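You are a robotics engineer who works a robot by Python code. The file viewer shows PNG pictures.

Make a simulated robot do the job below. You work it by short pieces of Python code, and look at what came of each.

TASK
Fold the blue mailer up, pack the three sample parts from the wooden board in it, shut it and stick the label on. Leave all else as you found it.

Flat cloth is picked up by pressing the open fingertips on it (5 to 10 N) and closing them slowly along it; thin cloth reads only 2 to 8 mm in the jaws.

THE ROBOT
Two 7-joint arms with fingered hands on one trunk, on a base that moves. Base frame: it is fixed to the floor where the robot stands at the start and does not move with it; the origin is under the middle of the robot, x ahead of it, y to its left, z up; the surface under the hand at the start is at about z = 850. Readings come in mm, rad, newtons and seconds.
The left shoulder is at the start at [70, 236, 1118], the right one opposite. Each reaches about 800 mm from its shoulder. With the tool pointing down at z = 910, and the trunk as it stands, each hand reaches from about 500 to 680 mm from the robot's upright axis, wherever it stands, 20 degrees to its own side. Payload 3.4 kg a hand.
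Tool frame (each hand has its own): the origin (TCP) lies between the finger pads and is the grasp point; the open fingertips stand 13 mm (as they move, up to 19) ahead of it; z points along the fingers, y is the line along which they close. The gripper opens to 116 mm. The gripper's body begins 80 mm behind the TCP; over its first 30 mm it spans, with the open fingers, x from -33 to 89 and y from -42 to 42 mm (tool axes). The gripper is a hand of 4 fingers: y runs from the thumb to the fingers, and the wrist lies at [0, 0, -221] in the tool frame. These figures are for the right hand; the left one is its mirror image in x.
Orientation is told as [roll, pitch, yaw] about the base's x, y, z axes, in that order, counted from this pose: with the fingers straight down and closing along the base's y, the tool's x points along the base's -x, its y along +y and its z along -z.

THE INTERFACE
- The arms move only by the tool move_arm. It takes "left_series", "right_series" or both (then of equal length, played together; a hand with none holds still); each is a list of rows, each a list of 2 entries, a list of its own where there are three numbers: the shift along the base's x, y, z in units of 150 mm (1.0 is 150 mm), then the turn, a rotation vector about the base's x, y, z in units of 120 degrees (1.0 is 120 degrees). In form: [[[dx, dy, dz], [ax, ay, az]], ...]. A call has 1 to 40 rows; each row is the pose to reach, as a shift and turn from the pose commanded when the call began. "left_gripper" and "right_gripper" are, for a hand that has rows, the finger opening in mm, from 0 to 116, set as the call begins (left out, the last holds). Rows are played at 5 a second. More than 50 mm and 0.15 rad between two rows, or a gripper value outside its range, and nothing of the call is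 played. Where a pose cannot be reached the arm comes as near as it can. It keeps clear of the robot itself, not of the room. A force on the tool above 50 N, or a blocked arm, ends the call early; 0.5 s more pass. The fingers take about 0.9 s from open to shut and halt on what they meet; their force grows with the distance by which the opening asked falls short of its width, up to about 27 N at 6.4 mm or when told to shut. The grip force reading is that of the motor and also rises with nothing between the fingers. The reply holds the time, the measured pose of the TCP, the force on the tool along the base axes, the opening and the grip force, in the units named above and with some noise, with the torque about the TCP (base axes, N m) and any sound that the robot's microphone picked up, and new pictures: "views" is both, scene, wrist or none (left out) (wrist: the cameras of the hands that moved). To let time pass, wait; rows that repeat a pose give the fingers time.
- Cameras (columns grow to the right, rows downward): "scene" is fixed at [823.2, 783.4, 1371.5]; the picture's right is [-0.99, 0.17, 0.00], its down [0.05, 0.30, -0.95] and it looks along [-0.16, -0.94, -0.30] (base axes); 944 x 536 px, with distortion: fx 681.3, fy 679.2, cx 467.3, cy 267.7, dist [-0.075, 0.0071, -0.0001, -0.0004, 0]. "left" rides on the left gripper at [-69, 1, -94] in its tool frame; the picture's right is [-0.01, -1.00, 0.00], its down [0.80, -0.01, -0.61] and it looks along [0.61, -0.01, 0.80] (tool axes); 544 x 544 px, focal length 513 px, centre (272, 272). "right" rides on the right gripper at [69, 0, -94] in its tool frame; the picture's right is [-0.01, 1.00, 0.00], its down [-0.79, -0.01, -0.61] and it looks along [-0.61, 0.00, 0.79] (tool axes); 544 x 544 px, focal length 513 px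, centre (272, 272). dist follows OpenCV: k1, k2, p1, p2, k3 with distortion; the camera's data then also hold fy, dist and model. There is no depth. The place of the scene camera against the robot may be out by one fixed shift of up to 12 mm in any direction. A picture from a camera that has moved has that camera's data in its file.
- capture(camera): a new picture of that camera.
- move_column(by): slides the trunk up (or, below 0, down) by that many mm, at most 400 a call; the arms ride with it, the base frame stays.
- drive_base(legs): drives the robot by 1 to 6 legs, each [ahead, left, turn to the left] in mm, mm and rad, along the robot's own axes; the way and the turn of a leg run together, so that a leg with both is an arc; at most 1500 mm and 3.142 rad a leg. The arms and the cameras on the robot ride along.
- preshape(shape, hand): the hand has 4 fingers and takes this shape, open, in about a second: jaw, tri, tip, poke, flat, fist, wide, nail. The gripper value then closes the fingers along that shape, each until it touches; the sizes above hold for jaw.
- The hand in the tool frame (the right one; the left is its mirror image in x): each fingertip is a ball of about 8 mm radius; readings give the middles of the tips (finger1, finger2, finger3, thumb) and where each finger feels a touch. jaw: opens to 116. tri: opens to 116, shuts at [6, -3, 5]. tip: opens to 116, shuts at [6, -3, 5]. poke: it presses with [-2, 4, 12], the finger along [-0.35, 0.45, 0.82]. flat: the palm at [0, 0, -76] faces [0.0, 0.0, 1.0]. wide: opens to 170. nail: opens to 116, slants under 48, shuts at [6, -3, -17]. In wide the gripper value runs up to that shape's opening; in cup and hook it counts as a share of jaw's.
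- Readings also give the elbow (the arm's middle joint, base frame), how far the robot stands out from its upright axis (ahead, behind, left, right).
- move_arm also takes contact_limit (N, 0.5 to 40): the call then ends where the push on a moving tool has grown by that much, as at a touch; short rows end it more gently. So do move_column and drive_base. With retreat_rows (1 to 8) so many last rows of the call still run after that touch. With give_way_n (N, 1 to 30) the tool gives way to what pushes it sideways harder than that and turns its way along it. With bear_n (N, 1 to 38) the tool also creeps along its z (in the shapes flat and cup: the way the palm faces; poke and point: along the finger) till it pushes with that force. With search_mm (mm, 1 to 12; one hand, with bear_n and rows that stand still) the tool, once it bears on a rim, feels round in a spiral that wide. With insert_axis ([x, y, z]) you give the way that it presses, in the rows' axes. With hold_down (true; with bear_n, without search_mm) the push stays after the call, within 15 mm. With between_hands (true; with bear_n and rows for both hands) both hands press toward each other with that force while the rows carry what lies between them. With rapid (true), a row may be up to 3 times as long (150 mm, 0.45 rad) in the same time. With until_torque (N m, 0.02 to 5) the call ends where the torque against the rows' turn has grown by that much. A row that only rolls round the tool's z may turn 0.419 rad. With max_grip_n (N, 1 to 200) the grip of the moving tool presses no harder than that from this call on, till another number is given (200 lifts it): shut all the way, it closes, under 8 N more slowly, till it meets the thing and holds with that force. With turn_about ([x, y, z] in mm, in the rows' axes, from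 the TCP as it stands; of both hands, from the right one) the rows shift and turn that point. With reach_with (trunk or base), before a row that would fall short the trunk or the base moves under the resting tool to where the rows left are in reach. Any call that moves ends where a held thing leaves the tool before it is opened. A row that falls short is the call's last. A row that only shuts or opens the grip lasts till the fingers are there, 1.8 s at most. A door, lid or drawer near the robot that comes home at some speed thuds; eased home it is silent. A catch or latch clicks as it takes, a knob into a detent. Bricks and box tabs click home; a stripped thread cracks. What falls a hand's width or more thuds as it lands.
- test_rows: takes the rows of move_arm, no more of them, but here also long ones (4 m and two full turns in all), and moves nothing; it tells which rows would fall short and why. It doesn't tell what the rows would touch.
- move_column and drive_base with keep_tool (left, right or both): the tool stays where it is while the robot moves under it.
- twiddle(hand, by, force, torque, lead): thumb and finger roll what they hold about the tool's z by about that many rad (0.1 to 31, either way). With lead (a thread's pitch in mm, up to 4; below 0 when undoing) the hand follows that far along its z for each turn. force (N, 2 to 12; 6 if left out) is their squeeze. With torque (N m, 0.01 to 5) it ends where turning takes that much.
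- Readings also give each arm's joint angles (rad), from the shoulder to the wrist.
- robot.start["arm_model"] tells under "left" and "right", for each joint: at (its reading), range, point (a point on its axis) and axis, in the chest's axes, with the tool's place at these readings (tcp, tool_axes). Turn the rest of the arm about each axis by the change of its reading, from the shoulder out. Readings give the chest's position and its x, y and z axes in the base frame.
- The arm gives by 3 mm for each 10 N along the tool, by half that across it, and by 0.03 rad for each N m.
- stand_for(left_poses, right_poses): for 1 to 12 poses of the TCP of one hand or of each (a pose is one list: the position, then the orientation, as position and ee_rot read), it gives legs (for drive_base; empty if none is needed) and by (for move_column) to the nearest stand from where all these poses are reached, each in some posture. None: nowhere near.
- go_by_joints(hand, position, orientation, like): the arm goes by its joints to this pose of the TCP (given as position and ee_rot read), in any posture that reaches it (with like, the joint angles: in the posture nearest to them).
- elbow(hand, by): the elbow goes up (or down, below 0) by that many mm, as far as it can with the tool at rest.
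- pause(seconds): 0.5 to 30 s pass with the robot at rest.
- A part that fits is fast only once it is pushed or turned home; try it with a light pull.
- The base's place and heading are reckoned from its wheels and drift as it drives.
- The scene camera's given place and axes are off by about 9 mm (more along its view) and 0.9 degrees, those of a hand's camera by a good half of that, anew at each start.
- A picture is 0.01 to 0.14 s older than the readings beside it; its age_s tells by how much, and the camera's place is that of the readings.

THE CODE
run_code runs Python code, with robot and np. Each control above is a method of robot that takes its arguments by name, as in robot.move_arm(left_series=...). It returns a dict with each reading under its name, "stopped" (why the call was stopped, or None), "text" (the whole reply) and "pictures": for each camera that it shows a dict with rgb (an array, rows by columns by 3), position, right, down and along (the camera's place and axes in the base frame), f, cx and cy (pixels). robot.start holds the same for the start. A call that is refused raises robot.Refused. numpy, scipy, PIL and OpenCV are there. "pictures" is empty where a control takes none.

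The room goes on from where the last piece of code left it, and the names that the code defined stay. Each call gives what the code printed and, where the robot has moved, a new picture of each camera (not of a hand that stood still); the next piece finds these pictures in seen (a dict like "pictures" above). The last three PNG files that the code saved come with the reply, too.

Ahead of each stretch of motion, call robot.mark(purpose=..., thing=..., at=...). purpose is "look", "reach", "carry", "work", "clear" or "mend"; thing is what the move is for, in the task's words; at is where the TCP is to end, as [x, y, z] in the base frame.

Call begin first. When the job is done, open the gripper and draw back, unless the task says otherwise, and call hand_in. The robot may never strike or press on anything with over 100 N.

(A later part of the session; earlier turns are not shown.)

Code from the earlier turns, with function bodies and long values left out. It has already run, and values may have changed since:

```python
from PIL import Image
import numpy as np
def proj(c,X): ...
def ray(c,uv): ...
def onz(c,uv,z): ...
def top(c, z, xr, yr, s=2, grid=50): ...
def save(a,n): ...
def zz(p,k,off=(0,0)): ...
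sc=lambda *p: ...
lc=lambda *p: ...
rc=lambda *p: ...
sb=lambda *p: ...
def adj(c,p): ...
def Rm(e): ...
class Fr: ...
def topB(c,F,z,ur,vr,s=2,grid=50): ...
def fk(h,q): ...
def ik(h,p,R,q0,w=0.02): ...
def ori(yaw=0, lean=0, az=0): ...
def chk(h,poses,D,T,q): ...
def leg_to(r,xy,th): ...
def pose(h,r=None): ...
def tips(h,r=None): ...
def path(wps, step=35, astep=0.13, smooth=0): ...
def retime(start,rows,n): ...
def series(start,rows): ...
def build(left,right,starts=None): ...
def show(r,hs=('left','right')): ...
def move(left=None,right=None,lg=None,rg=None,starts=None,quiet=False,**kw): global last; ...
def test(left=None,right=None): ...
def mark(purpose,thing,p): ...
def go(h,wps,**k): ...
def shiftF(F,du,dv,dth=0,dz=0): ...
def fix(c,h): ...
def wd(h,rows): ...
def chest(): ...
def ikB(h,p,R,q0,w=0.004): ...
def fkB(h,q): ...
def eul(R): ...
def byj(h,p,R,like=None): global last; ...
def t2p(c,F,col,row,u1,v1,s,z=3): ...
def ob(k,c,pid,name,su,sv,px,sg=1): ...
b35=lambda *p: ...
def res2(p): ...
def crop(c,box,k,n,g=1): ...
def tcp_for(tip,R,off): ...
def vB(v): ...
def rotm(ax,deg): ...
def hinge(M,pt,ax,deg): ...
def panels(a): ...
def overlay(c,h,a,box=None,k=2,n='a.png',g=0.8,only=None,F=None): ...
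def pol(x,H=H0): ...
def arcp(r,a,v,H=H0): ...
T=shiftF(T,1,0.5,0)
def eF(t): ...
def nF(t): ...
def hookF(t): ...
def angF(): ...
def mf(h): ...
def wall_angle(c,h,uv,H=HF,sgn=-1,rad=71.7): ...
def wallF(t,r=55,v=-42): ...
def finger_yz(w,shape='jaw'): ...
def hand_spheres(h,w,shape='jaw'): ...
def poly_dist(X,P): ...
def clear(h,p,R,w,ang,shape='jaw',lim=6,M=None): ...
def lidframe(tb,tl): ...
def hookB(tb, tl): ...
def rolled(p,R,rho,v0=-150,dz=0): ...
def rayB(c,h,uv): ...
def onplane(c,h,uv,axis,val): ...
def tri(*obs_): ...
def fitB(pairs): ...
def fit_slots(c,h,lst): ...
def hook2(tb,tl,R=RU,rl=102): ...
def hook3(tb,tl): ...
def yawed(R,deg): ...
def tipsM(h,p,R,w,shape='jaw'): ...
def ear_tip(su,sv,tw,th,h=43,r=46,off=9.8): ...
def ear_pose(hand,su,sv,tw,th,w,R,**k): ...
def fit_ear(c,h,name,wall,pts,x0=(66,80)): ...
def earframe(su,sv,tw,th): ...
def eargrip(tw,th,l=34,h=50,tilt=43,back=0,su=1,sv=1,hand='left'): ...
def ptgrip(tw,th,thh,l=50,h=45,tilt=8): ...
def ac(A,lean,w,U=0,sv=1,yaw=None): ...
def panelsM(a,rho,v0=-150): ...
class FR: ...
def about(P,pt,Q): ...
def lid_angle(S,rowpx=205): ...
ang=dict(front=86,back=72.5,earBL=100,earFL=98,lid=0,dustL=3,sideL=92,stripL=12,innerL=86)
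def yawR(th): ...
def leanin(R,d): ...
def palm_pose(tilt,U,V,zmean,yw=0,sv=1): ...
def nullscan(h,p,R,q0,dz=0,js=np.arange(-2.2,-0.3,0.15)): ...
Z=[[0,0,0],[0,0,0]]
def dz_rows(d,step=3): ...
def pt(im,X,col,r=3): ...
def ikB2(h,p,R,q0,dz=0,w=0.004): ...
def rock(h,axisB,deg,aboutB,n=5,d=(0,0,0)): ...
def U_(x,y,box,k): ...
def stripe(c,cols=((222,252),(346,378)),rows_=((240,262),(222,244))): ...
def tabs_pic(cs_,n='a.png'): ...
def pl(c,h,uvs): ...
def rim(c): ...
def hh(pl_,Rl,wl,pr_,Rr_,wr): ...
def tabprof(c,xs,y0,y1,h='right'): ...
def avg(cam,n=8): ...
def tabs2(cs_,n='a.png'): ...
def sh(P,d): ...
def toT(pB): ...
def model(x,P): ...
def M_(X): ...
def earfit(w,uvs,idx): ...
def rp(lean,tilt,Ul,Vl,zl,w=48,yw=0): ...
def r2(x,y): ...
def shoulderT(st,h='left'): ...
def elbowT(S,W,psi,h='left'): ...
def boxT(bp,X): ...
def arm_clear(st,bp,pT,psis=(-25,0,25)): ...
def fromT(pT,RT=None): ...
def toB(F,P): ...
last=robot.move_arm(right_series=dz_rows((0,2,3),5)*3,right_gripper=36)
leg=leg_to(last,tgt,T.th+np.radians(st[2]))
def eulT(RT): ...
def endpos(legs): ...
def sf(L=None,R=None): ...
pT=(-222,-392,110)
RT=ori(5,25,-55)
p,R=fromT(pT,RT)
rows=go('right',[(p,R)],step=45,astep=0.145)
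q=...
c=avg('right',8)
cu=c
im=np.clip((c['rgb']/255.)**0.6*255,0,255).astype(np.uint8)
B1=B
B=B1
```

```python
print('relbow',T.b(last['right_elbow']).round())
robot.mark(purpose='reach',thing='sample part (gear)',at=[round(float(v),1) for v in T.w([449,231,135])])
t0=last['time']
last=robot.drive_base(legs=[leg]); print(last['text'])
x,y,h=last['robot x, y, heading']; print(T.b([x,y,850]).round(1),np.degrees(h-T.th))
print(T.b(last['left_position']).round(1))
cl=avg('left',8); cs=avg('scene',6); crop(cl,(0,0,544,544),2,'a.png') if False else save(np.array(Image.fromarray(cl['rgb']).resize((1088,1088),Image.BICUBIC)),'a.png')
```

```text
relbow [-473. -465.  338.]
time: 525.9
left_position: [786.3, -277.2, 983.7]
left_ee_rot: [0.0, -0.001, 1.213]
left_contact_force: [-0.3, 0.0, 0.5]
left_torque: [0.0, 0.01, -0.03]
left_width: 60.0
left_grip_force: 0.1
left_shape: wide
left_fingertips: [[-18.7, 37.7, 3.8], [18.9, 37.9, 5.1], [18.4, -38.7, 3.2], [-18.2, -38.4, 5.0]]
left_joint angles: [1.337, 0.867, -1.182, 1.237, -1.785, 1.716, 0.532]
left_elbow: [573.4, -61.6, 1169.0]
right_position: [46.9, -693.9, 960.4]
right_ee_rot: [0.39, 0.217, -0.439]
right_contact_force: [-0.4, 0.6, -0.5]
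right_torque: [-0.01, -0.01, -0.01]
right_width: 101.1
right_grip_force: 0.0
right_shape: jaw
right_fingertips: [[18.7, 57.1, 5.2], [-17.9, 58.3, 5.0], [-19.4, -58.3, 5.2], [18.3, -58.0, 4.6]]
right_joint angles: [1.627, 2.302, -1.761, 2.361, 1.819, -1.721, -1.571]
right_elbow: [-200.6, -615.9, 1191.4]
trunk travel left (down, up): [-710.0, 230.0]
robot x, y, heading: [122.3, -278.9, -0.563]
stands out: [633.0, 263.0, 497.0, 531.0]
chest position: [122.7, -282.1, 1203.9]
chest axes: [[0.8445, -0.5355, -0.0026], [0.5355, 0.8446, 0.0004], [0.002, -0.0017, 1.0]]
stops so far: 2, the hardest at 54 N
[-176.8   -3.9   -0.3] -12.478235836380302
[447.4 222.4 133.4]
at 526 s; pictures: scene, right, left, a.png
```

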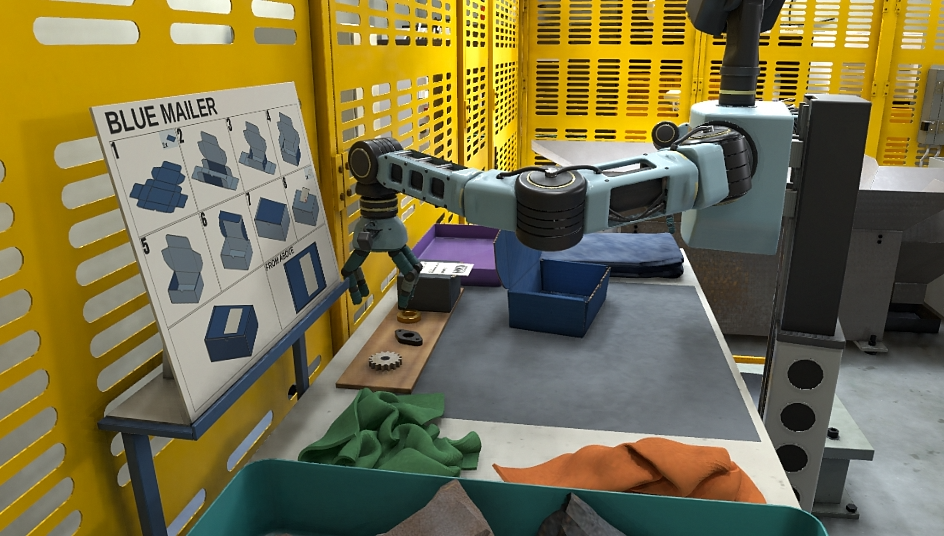

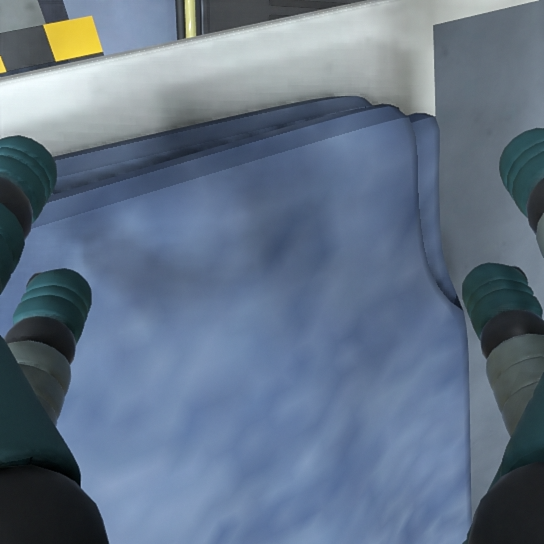

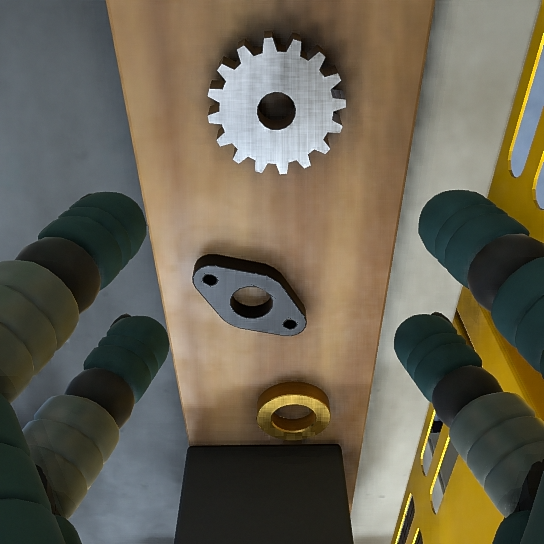

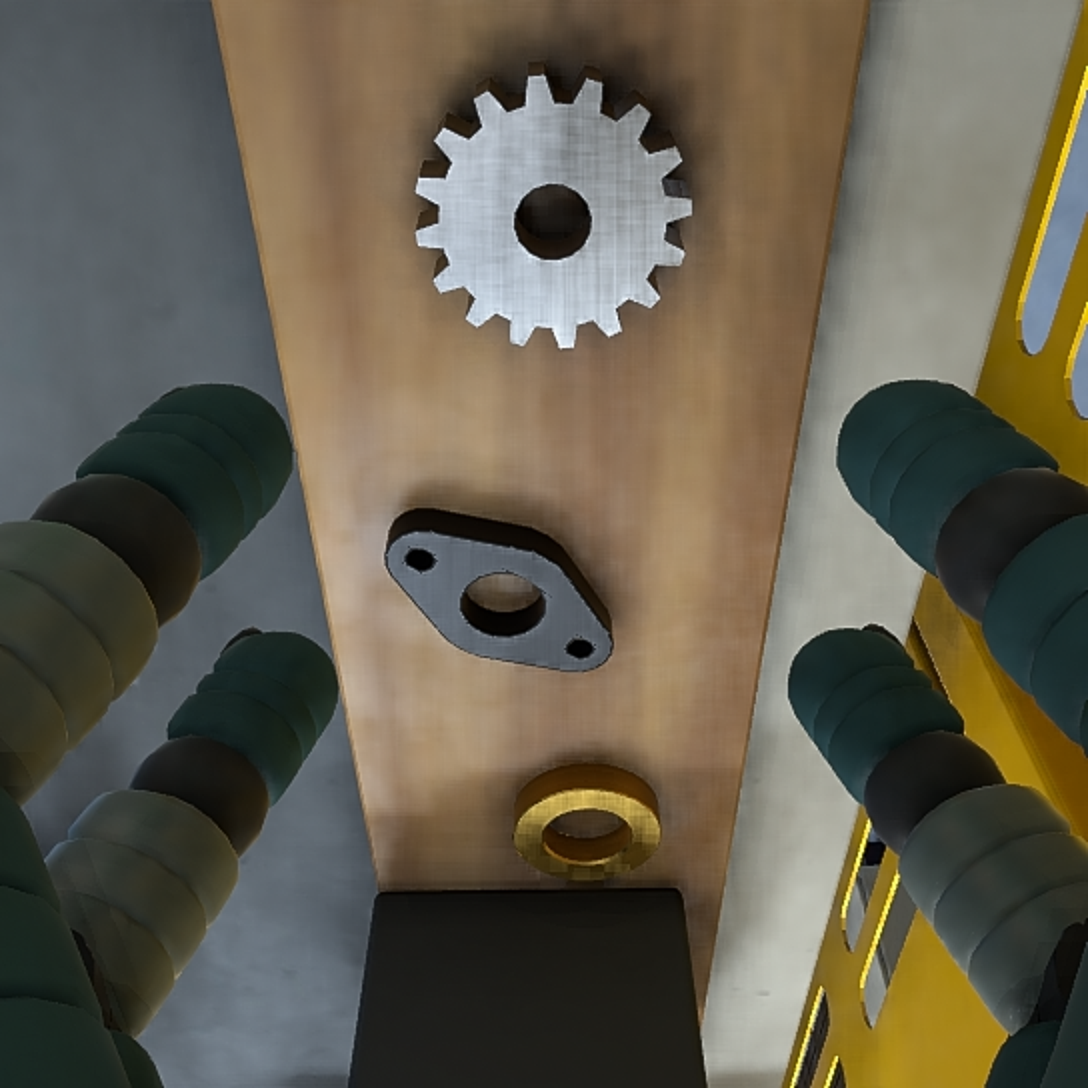

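```python
B1=B; B=T
P=lambda uv,z: onplane(cl,'left',(np.array(uv,float)+0.5)/2-0.5,2,z)
print('gear',P([[553,221],[416,188],[691,206],[537,76],[566,348]],19).round(1))
print('flange',P([[419,559],[580,648],[503,604],[386,553],[612,654],[530,552],[468,654]],17).round(1))
print('ring',P([[587,836],[514,832],[661,832],[587,788],[587,881]],20).round(1))
print('board L',P([[213,0],[290,430],[378,885]],9).round(1),'R',P([[869,0],[808,370],[707,1010]],9).round(1))
print('block',P([[378,892],[680,888]],9).round(1))
B=B1
crop(cl,(180,20,360,200),5,'a.png'); crop(cl,(180,240,360,460),4,'b.png')
```

```text
gear [[447.7 223.6  19. ]
 [420.4 230.8  19. ]
 [475.6 226.1  19. ]
 [444.9 251.2  19. ]
 [450.2 195.   19. ]]
flange [[412.2 134.9  17. ]
 [453.9 102.5  17. ]
 [433.3 119.1  17. ]
 [403.9 137.1  17. ]
 [462.9 100.   17. ]
 [440.9 136.6  17. ]
 [422.8 101.   17. ]]
ring [[456.6  22.4  20. ]
 [433.1  25.2  20. ]
 [480.3  23.9  20. ]
 [456.3  46.3  20. ]
 [456.8  -2.   20. ]]
board L [[384.3 263.3   9. ]
 [383.1 169.4   9. ]
 [383.2 -18.4   9. ]] R [[ 508.   261.2    9. ]
 [ 507.4  183.2    9. ]
 [ 507.3 -108.4    9. ]]
block [[382.7 -22.6   9. ]
 [490.8 -23.3   9. ]]
at 526 s; pictures: a.png, b.png
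```

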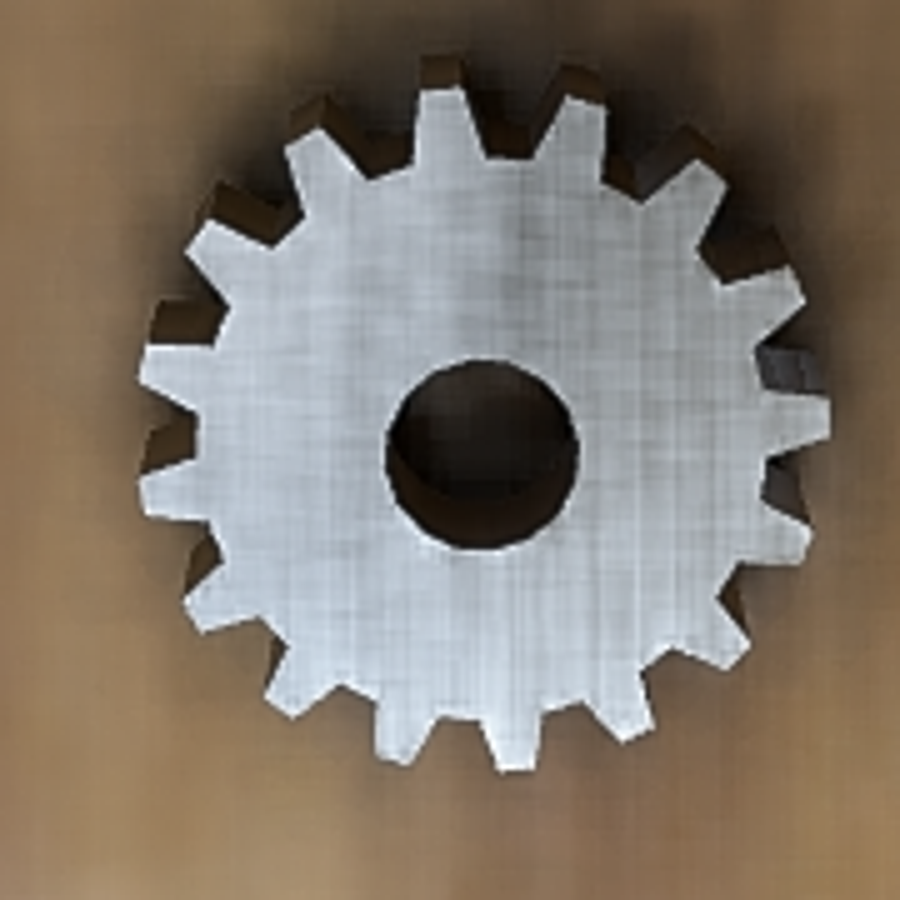

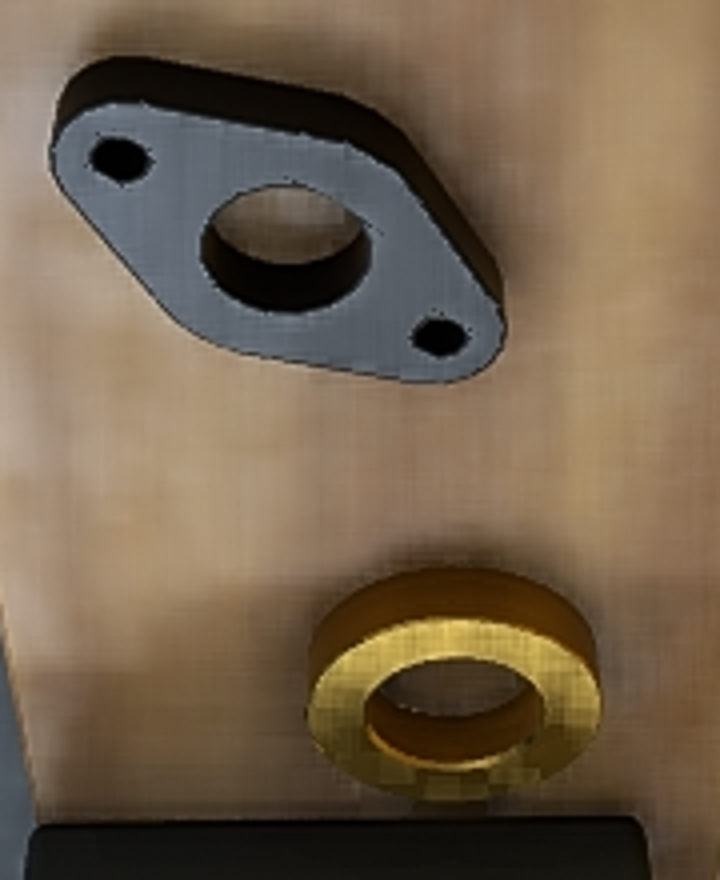

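```python
cr=avg('right',6)
B1=B; B=T
a=onplane(cu,'right',np.array([[367,313],[461,298],[349,440]],float),2,1); b=onplane(cr,'right',np.array([[433.5,25],[543,1.5],[437,110]],float),2,1)
print(a.round(1),b.round(1))
print('edge before',onplane(cu,'right',np.array([[100,335],[450,272]],float),2,0).round(1),'after',onplane(cr,'right',np.array([[0,84],[380,1]],float),2,0).round(1))
B=B1
crop(cu,(330,260,480,350),6,'a.png'); crop(cr,(394,0,544,90),6,'b.png')
for w in(27,35,45,55,60): 
    print(w,[np.round(x,1) for x in finger_yz(w,'jaw')])
for V in(-60,0,60):
  for w in (45,56): print(V,w,clear('left',(2,V,18),ori(90),w,ang,lim=14))
```

```text
[[-132.9 -291.4    1. ]
 [-131.8 -225.5    1. ]
 [ -43.4 -294.1    1. ]] [[-135.6 -290.5    1. ]
 [-134.2 -226.1    1. ]
 [ -97.1 -290.     1. ]]
edge before [[-145.6 -432.8    0. ]
 [-150.  -236.6    0. ]] after [[-150.4 -474.2    0. ]
 [-150.  -317.     0. ]]
27 [array([ 24., -74.]), array([ 49.1, -37.9]), array([21.5,  5. ])]
35 [array([ 24., -74.]), array([ 50.9, -39.2]), array([25.5,  5. ])]
45 [array([ 24., -74.]), array([ 52.9, -40.8]), array([30.5,  5. ])]
55 [array([ 24., -74.]), array([ 54.5, -42.3]), array([35.5,  5. ])]
60 [array([ 24., -74.]), array([ 55.2, -43. ]), array([38.,  5.])]
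-60 45 {'f1t/base': 1.7, 'f2t/base': 1.7, 'f3t/base': 1.7, 'tht/base': 1.7, 'f1t/table': 5.0, 'f2t/table': 5.0, 'f3t/table': 5.0, 'tht/table': 5.0, 'f1l/base': 7.9, 'f2l/base': 7.9, 'f3l/base': 7.9, 'thl/base': 7.9, 'f3p/back': 8.1, 'thp/back': 8.1, 'f3l/back': 8.6, 'thl/back': 8.6, 'f1l/table': 11.2, 'f2l/table': 11.2, 'f3l/table': 11.2, 'thl/table': 11.2, 'f1p/front': 12.1, 'f2p/front': 12.1, 'f1l/front': 12.6, 'f2l/front': 12.6, 'f3p/lid': 13.2, 'thp/lid': 13.2, 'f3l/lid': 13.7, 'thl/lid': 13.7}
-60 56 {'f1t/base': 1.7, 'f2t/base': 1.7, 'f3t/base': 1.7, 'tht/base': 1.7, 'f1t/table': 5.0, 'f2t/table': 5.0, 'f3t/table': 5.0, 'tht/table': 5.0, 'f3p/back': 6.4, 'thp/back': 6.4, 'f3l/back': 6.9, 'thl/back': 6.9, 'f1l/base': 8.1, 'f2l/base': 8.1, 'f3l/base': 8.1, 'thl/base': 8.1, 'f1p/front': 10.4, 'f2p/front': 10.4, 'f3p/lid': 10.9, 'thp/lid': 10.9, 'f1l/front': 10.9, 'f2l/front': 10.9, 'f3l/lid': 11.4, 'thl/lid': 11.4, 'f1l/table': 11.4, 'f2l/table': 11.4, 'f3l/table': 11.4, 'thl/table': 11.4}
0 45 {'f1t/base': 1.7, 'f2t/base': 1.7, 'f3t/base': 1.7, 'tht/base': 1.7, 'f1t/table': 5.0, 'f2t/table': 5.0, 'f3t/table': 5.0, 'tht/table': 5.0, 'f1l/base': 7.9, 'f2l/base': 7.9, 'f3l/base': 7.9, 'thl/base': 7.9, 'f3p/back': 8.1, 'thp/back': 8.1, 'f3l/back': 8.6, 'thl/back': 8.6, 'f1l/table': 11.2, 'f2l/table': 11.2, 'f3l/table': 11.2, 'thl/table': 11.2, 'f1p/front': 12.1, 'f2p/front': 12.1, 'f1l/front': 12.6, 'f2l/front': 12.6, 'f3p/lid': 13.2, 'thp/lid': 13.2, 'f3l/lid': 13.7, 'thl/lid': 13.7}
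0 56 {'f1t/base': 1.7, 'f2t/base': 1.7, 'f3t/base': 1.7, 'tht/base': 1.7, 'f1t/table': 5.0, 'f2t/table': 5.0, 'f3t/table': 5.0, 'tht/table': 5.0, 'f3p/back': 6.4, 'thp/back': 6.4, 'f3l/back': 6.9, 'thl/back': 6.9, 'f1l/base': 8.1, 'f2l/base': 8.1, 'f3l/base': 8.1, 'thl/base': 8.1, 'f1p/front': 10.4, 'f2p/front': 10.4, 'f3p/lid': 10.9, 'thp/lid': 10.9, 'f1l/front': 10.9, 'f2l/front': 10.9, 'f3l/lid': 11.4, 'thl/lid': 11.4, 'f1l/table': 11.4, 'f2l/table': 11.4, 'f3l/table': 11.4, 'thl/table': 11.4}
60 45 {'f1t/base': 1.7, 'f2t/base': 1.7, 'f3t/base': 1.7, 'tht/base': 1.7, 'f1t/table': 5.0, 'f2t/table': 5.0, 'f3t/table': 5.0, 'tht/table': 5.0, 'f1l/base': 7.9, 'f2l/base': 7.9, 'f3l/base': 7.9, 'thl/base': 7.9, 'f3p/back': 8.1, 'thp/back': 8.1, 'f3l/back': 8.6, 'thl/back': 8.6, 'f1l/table': 11.2, 'f2l/table': 11.2, 'f3l/table': 11.2, 'thl/table': 11.2, 'f1p/front': 12.1, 'f2p/front': 12.1, 'f1l/front': 12.6, 'f2l/front': 12.6, 'f3p/lid': 13.2, 'thp/lid': 13.2, 'f3l/lid': 13.7, 'thl/lid': 13.7}
60 56 {'f1t/base': 1.7, 'f2t/base': 1.7, 'f3t/base': 1.7, 'tht/base': 1.7, 'f1t/table': 5.0, 'f2t/table': 5.0, 'f3t/table': 5.0, 'tht/table': 5.0, 'f3p/back': 6.4, 'thp/back': 6.4, 'f3l/back': 6.9, 'thl/back': 6.9, 'f1l/base': 8.1, 'f2l/base': 8.1, 'f3l/base': 8.1, 'thl/base': 8.1, 'f1p/front': 10.4, 'f2p/front': 10.4, 'f3p/lid': 10.9, 'thp/lid': 10.9, 'f1l/front': 10.9, 'f2l/front': 10.9, 'f3l/lid': 11.4, 'thl/lid': 11.4, 'f1l/table': 11.4, 'f2l/table': 11.4, 'f3l/table': 11.4, 'thl/table': 11.4}
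at 526 s; pictures: a.png, b.png
```

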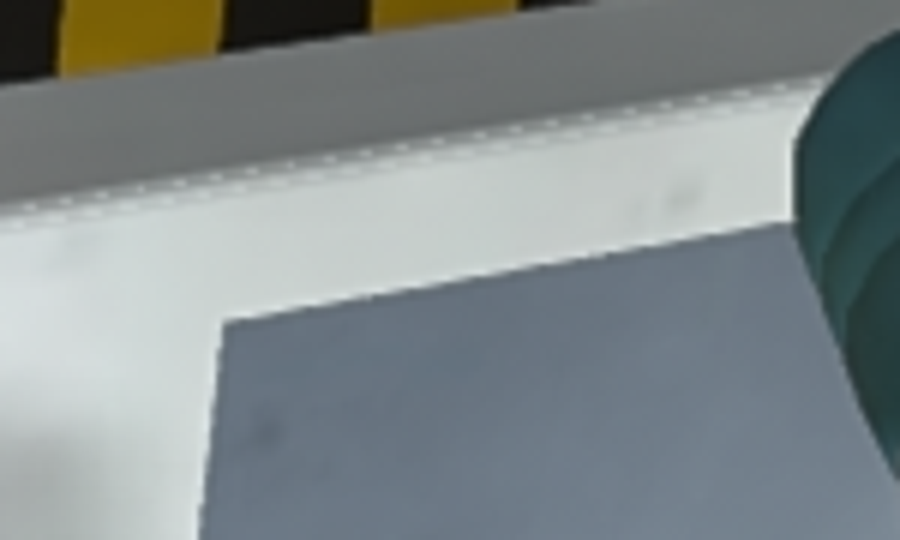

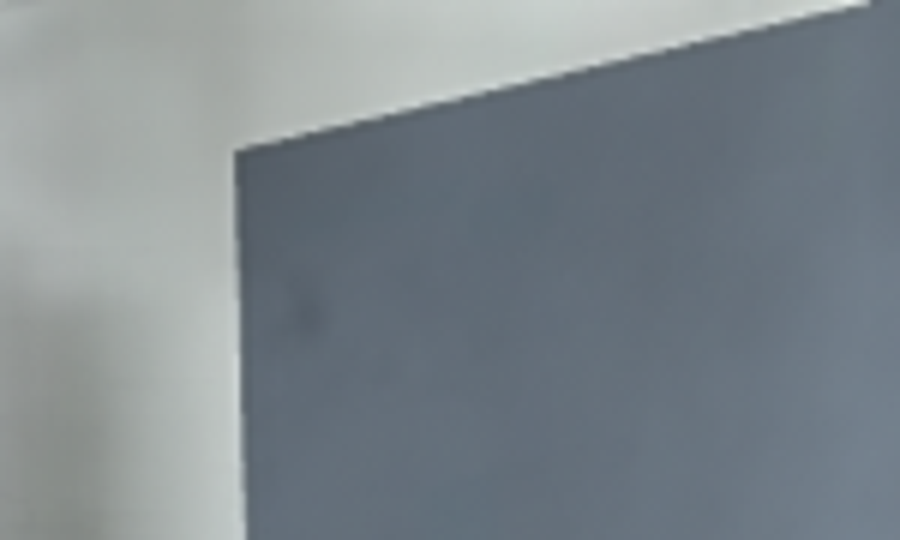

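```python
pg,Rg=fromT((447.7,223.6,32),ori(90))
mark('reach','sample part (gear)',pg-[0,0,9])
move(left=go('left',[(pg,Rg)],step=36),lg=66)
cl2=avg('left',4)
B1=B; B=T; print(pose('left')[0].round(1)); B=B1
crop(cl2,(0,0,544,544),2,'a.png')
```

```text
t 527.1 stopped None
  left [213.4 354.3  33.2] z [ 0.  0. -1.] y [-0.98 -0.21 -0.  ] F [0.3 0.4 0. ] w 65.0 g 0.1 q [ 1.17  0.84 -1.23  1.17 -1.83  1.5   0.51]
  | left joints allow a turn about the tool's z of: [3.491, -2.443]
  | stops so far: 2, the hardest at 54 N
[447.4 222.2  33.2]
at 527 s; pictures: scene, left, a.png
```

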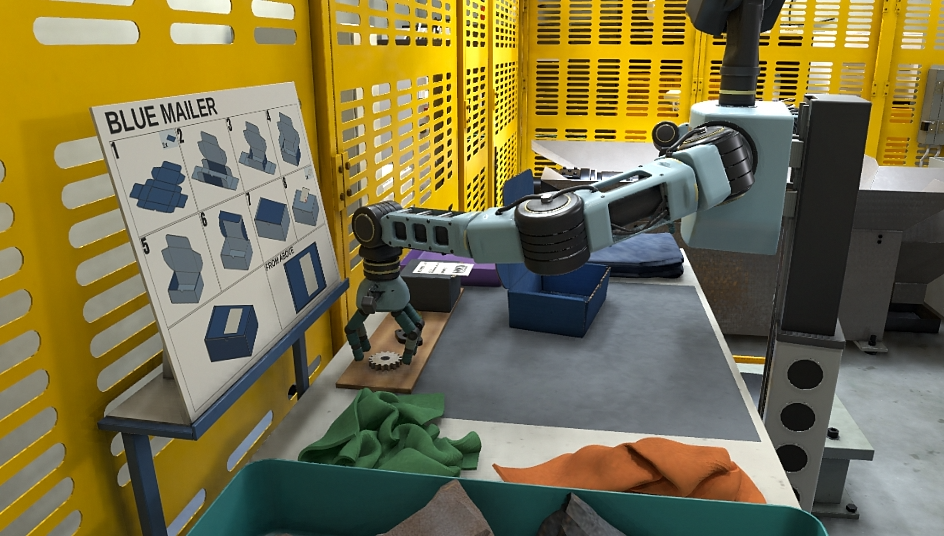

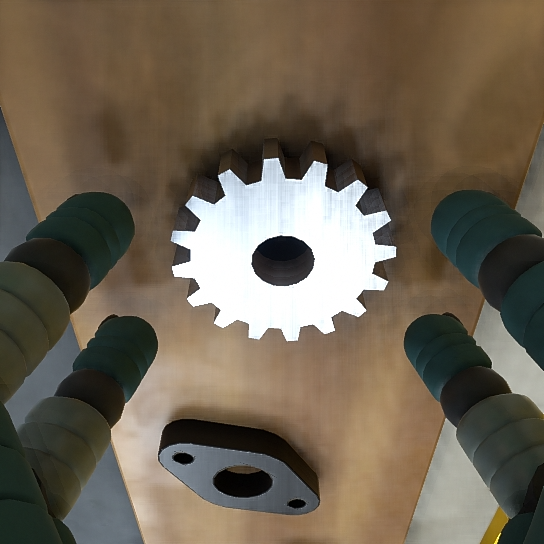

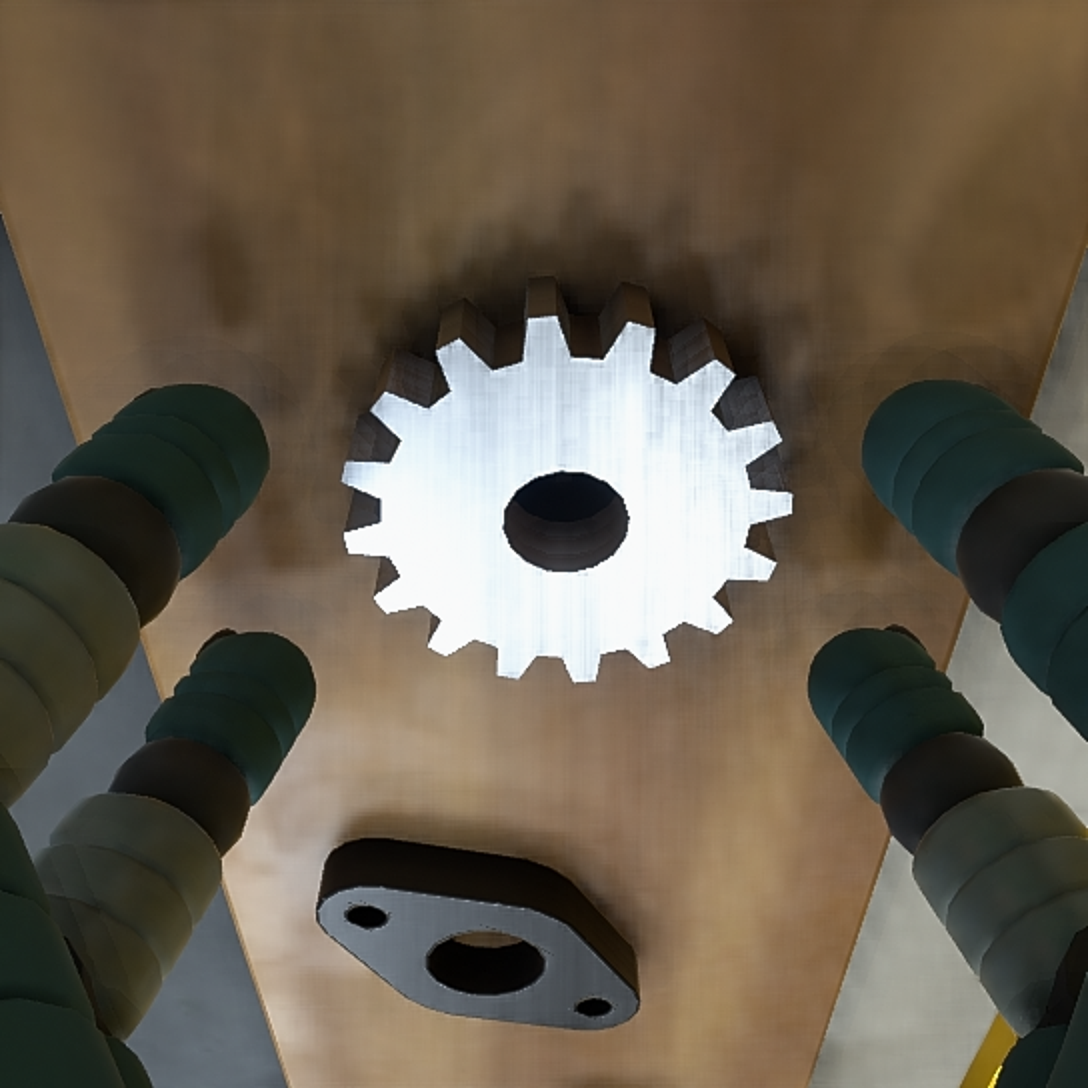

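```python
B1=B; B=T
def tr2(c1,u1,c2,u2,h1='left',h2='left'):
    A=np.zeros((3,3)); b=np.zeros(3); L=[]
    for c,u,h in((c1,u1,h1),(c2,u2,h2)):
        o,d=rayB(c,h,np.array([u],float)); d=d[0]/np.linalg.norm(d[0]); M=np.eye(3)-np.outer(d,d); A+=M; b+=M@o; L.append((o,M))
    x=np.linalg.solve(A,b); return x.round(1),round(float(np.linalg.norm(L[0][1]@(x-L[0][0]))),1)
h2=lambda u:(np.array(u,float)+0.5)/2-0.5
print('gear c',tr2(cl,h2([553,221]),cl2,h2([566,520])))
print('tooth top',tr2(cl,h2([537,76]),cl2,h2([541,317])),'bottom',tr2(cl,h2([537,62]),cl2,h2([541,277])))
print('tooth far',tr2(cl,h2([566,348]),cl2,h2([584,682])),'right',tr2(cl,h2([691,206]),cl2,h2([792,503])))
print('fl',tr2(cl,h2([419,559]),cl2,h2([365,916])),tr2(cl,h2([580,648]),cl2,h2([593,1007])),tr2(cl,h2([503,604]),cl2,h2([485,962])))
for z in(6,9,12): print(z,onplane(cl2,'left',h2([[0,210],[290,1087],[1087,262],[808,1087]]),2,z)[:,0].round(1),onplane(cl,'left',h2([[213,0],[290,430],[869,0],[808,370]]),2,z)[:,0].round(1))
B=B1
```

```text
gear c (array([447.8, 223.5,  18.7]), 0.1)
tooth top (array([444.9, 250.7,  16.7]), 0.0) bottom (array([445. , 250.6,   5.1]), 0.0)
tooth far (array([450.4, 195.6,  20.2]), 0.2) right (array([475.8, 226.8,  20.3]), 0.4)
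fl (array([412.6, 137. ,  19.6]), 0.0) (array([453.9, 105.4,  20. ]), 0.1) (array([433.4, 121.3,  19.5]), 0.0)
6 [382.  382.1 511.4 509.5] [383.4 382.3 508.8 508.3]
9 [383.5 383.6 509.8 507.8] [384.3 383.1 508.  507.4]
12 [385.1 385.2 508.1 506.2] [385.1 384.  507.1 506.6]
at 527 s; pictures: none, as the robot has not moved
```

```python
pg,Rg=fromT((447.9,223.5,22),ori(90))
move(left=[((pose('left')[0]+pg)/2-[0,0,2],Rg),(pg,Rg)])
if abs(last['left_contact_force'][2])<4:
    last=robot.move_arm(left_series=[Z],left_gripper=20,max_grip_n=16); show(last,['left']); print([l for l in last['text'].split('\n') if 'left' in l and ('touch' in l or 'tips' in l)])
```

```text
t 527.8 stopped None
  left [211.9 356.4  20.4] z [-0.  0. -1.] y [-0.98 -0.22  0.  ] F [-0.2  0.5  2.8] w 65.0 g 0.0 q [ 1.16  0.82 -1.23  1.14 -1.83  1.48  0.51]
  | left_touch: [-, [19.5, 45.6, 12.9], -, [-21.4, -45.1, 13.4]]
  | left joints allow a turn about the tool's z of: [3.491, -2.443]
  | stops so far: 2, the hardest at 54 N
t 528.6 stopped None
  left [212.1 356.6  23.8] z [-0.  0. -1.] y [-0.98 -0.22  0.  ] F [-2.2 -0.6  6.6] w 41.1 g 10.4 q [ 1.16  0.82 -1.23  1.14 -1.83  1.48  0.51]
  | left_mean force: [0.07, -0.19, 5.0]
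  | left_touch: [[-15.7, 25.2, 7.3], [16.6, 27.0, 10.6], [16.2, -23.9, 6.4], [-14.8, -24.3, 4.5]]
  | right_mean force: [0.22, 0.14, 0.17]
  | left joints allow a turn about the tool's z of: [3.491, -2.443]
  | stops so far: 2, the hardest at 54 N
['left_fingertips: [[-19.4, 28.9, 5.1], [19.7, 26.9, 4.5], [18.7, -27.3, 5.3], [-18.5, -30.5, 5.0]]', 'left_touch: [[-15.7, 25.2, 7.3], [16.6, 27.0, 10.6], [16.2, -23.9, 6.4], [-14.8, -24.3, 4.5]]']
at 529 s; pictures: scene, left
```

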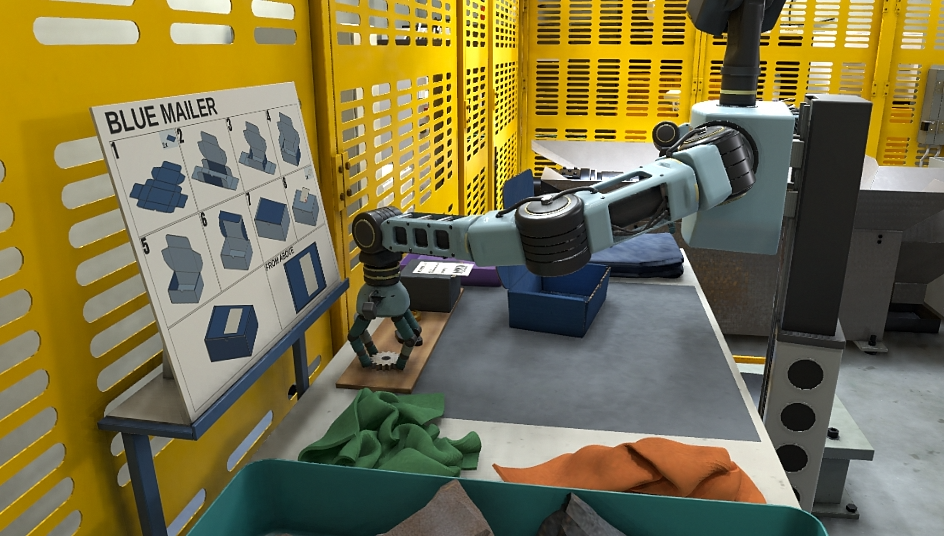

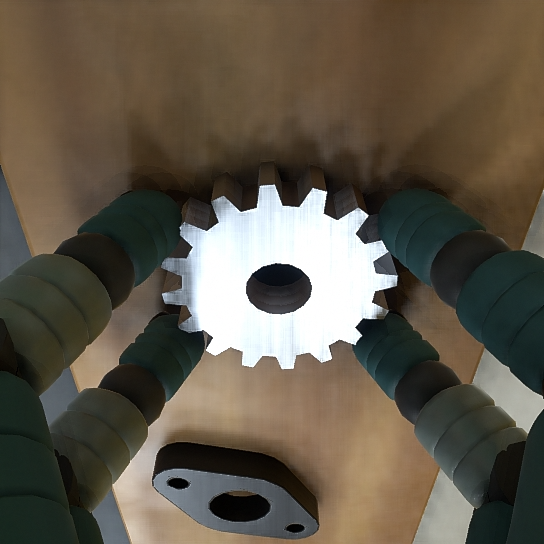

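```python
p0,R0_=pose('left')
rows=[(p0+[0,0,5],R0_),(p0+[0,0,16],R0_)]+path([(p0+[0,0,16],R0_),(p0+[-20,-10,55],R0_),(np.array([40,270,112.]),ori(94)),(np.array([-8,200,112.]),ori(90)),(np.array([-8,60,112.]),ori(90))],step=42,smooth=1)
for p_,R_ in rows: print(p_.round(),clear('left',p_,R_,44,ang,lim=22) if p_[2]>60 else '')
print(wd('left',rows)); test(left=rows)
```

```text
[212. 357.  29.] 
[212. 357.  40.] 
[190. 346.  69.] {}
[160. 331.  85.] {}
[126. 313.  93.] {}
[ 90. 295. 101.] {}
[ 57. 275. 108.] {}
[ 28. 249. 111.] {}
[  7. 217. 112.] {}
[ -5. 180. 112.] {'f3p/dustL': 18.7, 'f3l/dustL': 19.2}
[ -8. 141. 112.] {'thp/dustL': 21.8}
[ -8. 100. 112.] {}
[ -8.  60. 112.] {}
[519. 517. 489. 454. 416. 378. 342. 311. 290. 284. 292. 307. 328.]
TEST every row is in reach
left fingertips at the last pose, as now bent (base frame): [[429.0, -379.0, 955.0], [411.0, -412.0, 955.0], [456.0, -441.0, 955.0], [479.0, -412.0, 955.0]]
at 529 s; pictures: scene
```

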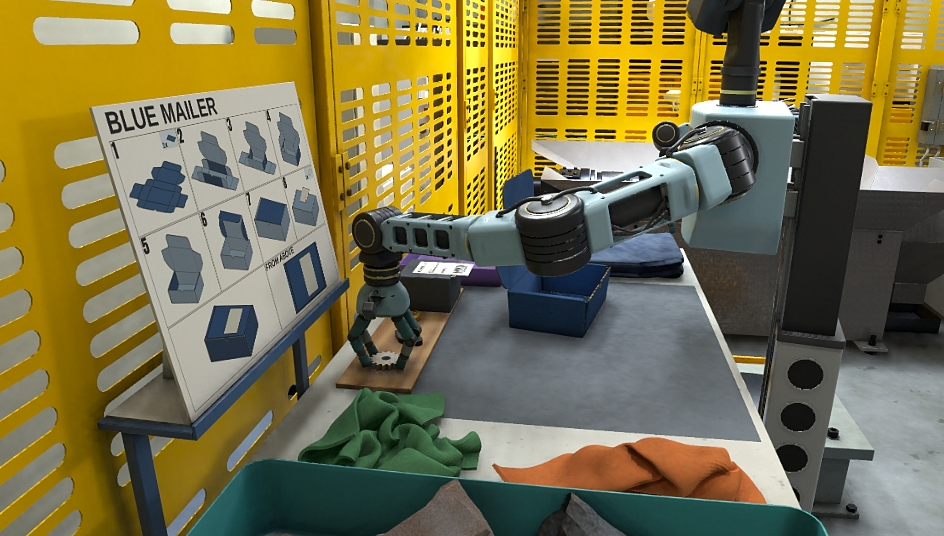

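```python
mark('carry','sample part (gear)',(0,60,18))
move(left=rows)
cl3=avg('left',6); overlay(cl3,'left',ang,k=2,n='a.png',g=0.7)
```

```text
t 532.7 stopped None
  left [ -7.7  60.7 109.9] z [-0.   -0.01 -1.  ] y [-1.  0.  0.] F [-0.4 -0.8 -1.1] w 39.1 g 16.4 q [ 1.25  0.58 -1.35  2.17 -1.77  1.74  1.54]
  | left_touch: [[-16.1, 23.5, 3.4], [15.6, 22.5, 3.6], [15.4, -20.9, 4.4], [-16.2, -22.8, 4.4]]
  | left joints allow a turn about the tool's z of: [4.538, -1.396]
  | stops so far: 2, the hardest at 54 N
at 533 s; pictures: scene, left, a.png
```

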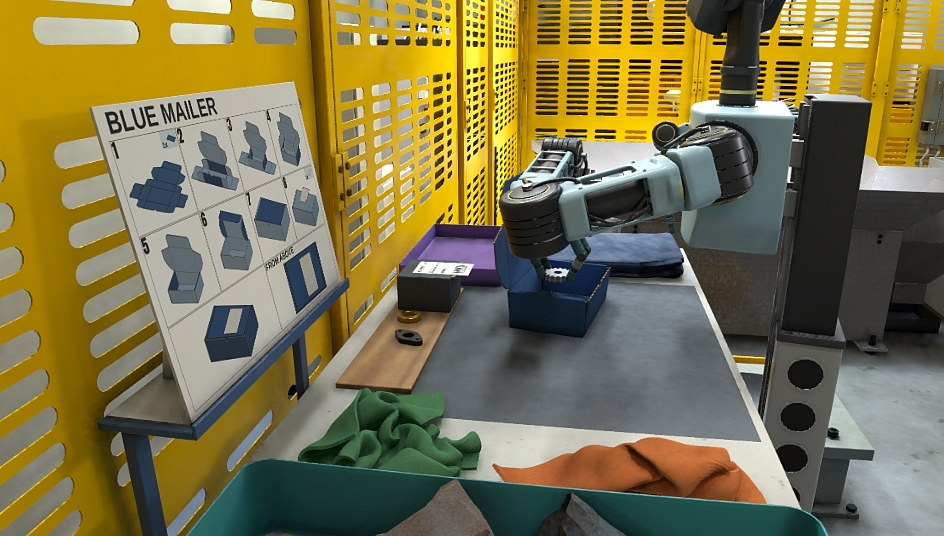

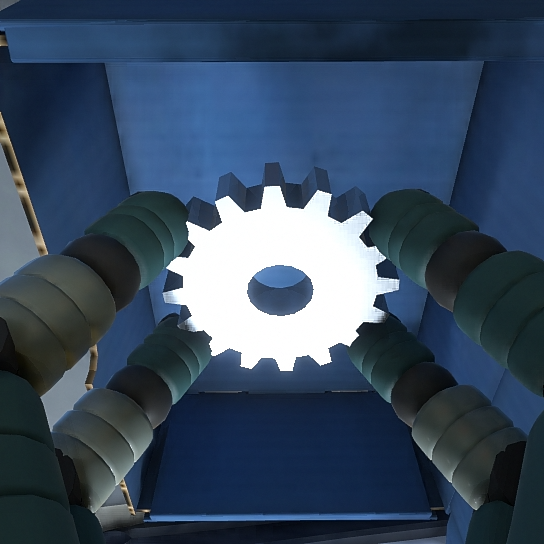

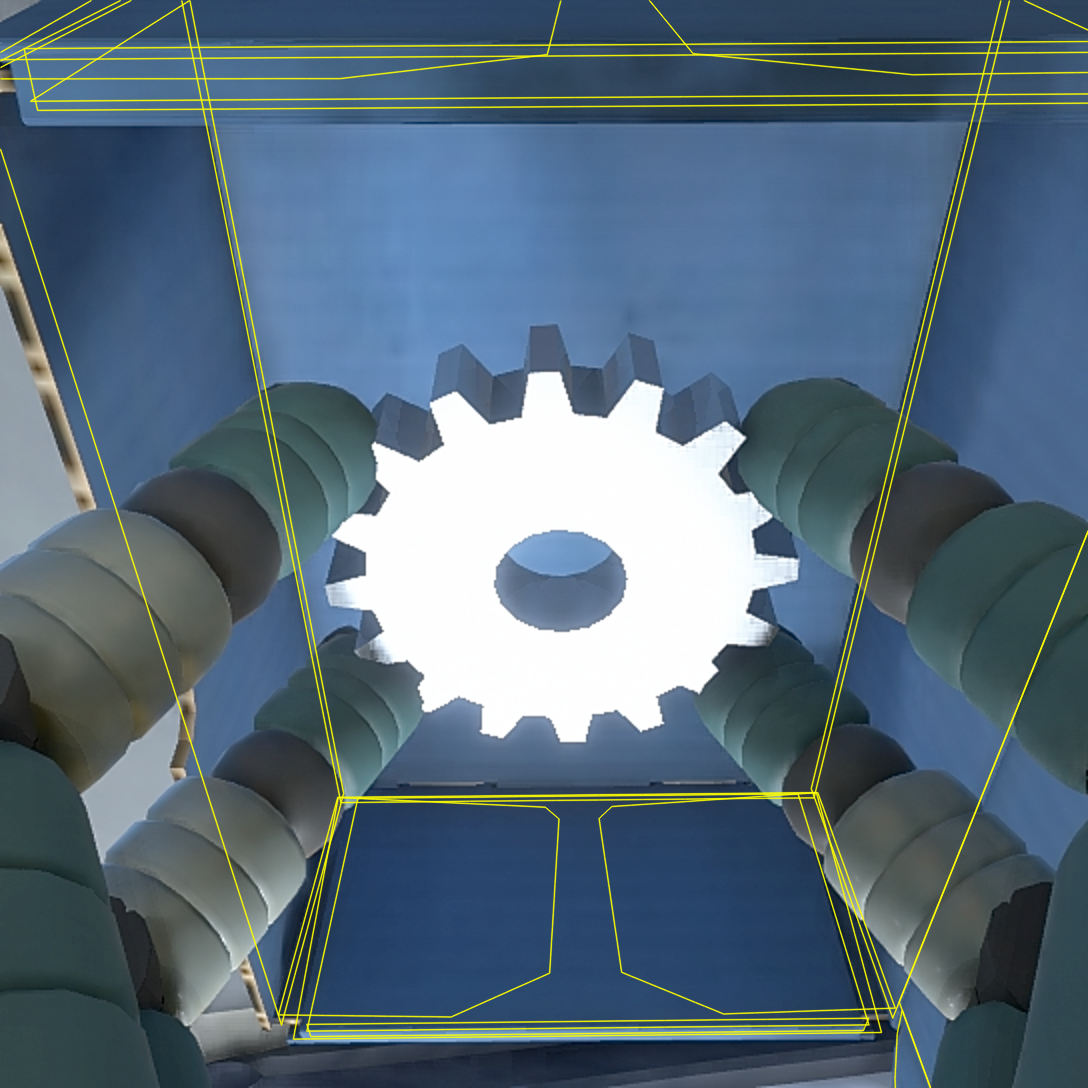

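```python
Q=lambda uv,z,c=cl3: onplane(c,'left',h2(uv),2,z)
fl=Q([[212,130],[258,375]],3); bl=Q([[967,125],[903,400],[840,660]],3); print('front foot',fl.round(1),'back foot',bl.round(1))
print('strip L',Q([[22,124],[1087,121],[10,48]],77).round(1)); print('strip R',Q([[290,1042],[876,1038]],77).round(1))
print('front top',Q([[0,240],[88,505],[245,965],[268,1028]],74).round(1))
print('foot R',Q([[400,786],[730,783]],3).round(1))
crop(cl3,(100,440,544,544),3,'a.png',0.6)
```

```text
front foot [[-71.   84.1   3. ]
 [-71.4  33.    3. ]] back foot [[ 69.7  84.1   3. ]
 [ 70.1  25.5   3. ]
 [ 69.9 -54.5   3. ]]
strip L [[-70.5 105.8  77. ]
 [ 53.8 105.3  77. ]
 [-69.2 113.9  77. ]]
strip R [[ -73.1 -110.7   77. ]
 [  71.2 -111.9   77. ]]
front top [[ -79.2   90.8   74. ]
 [ -79.4   49.3   74. ]
 [ -79.3  -80.7   74. ]
 [ -78.9 -109.6   74. ]]
foot R [[ -53.2 -105.2    3. ]
 [  45.7 -105.3    3. ]]
at 533 s; pictures: a.png
```

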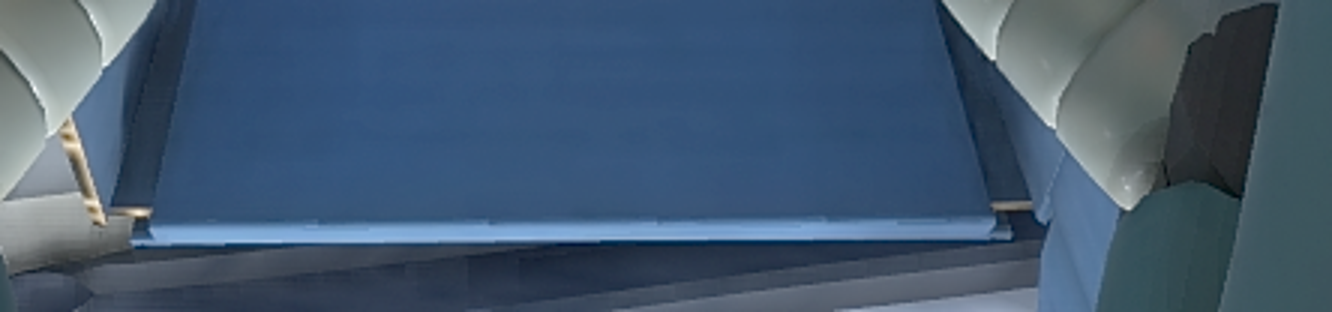

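```python
B=shiftF(B,-0.7,0.2)
R=ori(90)
move(left=[(np.array([-2,62,88.]),R),(np.array([-1,62,58.]),R),(np.array([-1,62,34.]),R),(np.array([-1,62,24.]),R),(np.array([-1,62,20.5]),R)])
```

```text
t 534.4 stopped None
  left [-0.5 61.  19.8] z [-0.    0.01 -1.  ] y [-1.  0.  0.] F [ 0.2 -0.1 -1.8] w 39.0 g 16.0 q [ 1.12  0.59 -1.5   2.06 -1.98  1.59  1.47]
  | left_touch: [[-16.2, 23.7, 3.7], [15.8, 22.4, 3.9], [15.8, -21.2, 4.3], [-15.8, -22.8, 4.8]]
  | left joints allow a turn about the tool's z of: [4.538, -1.745]
  | stops so far: 2, the hardest at 54 N
at 534 s; pictures: scene, left
```

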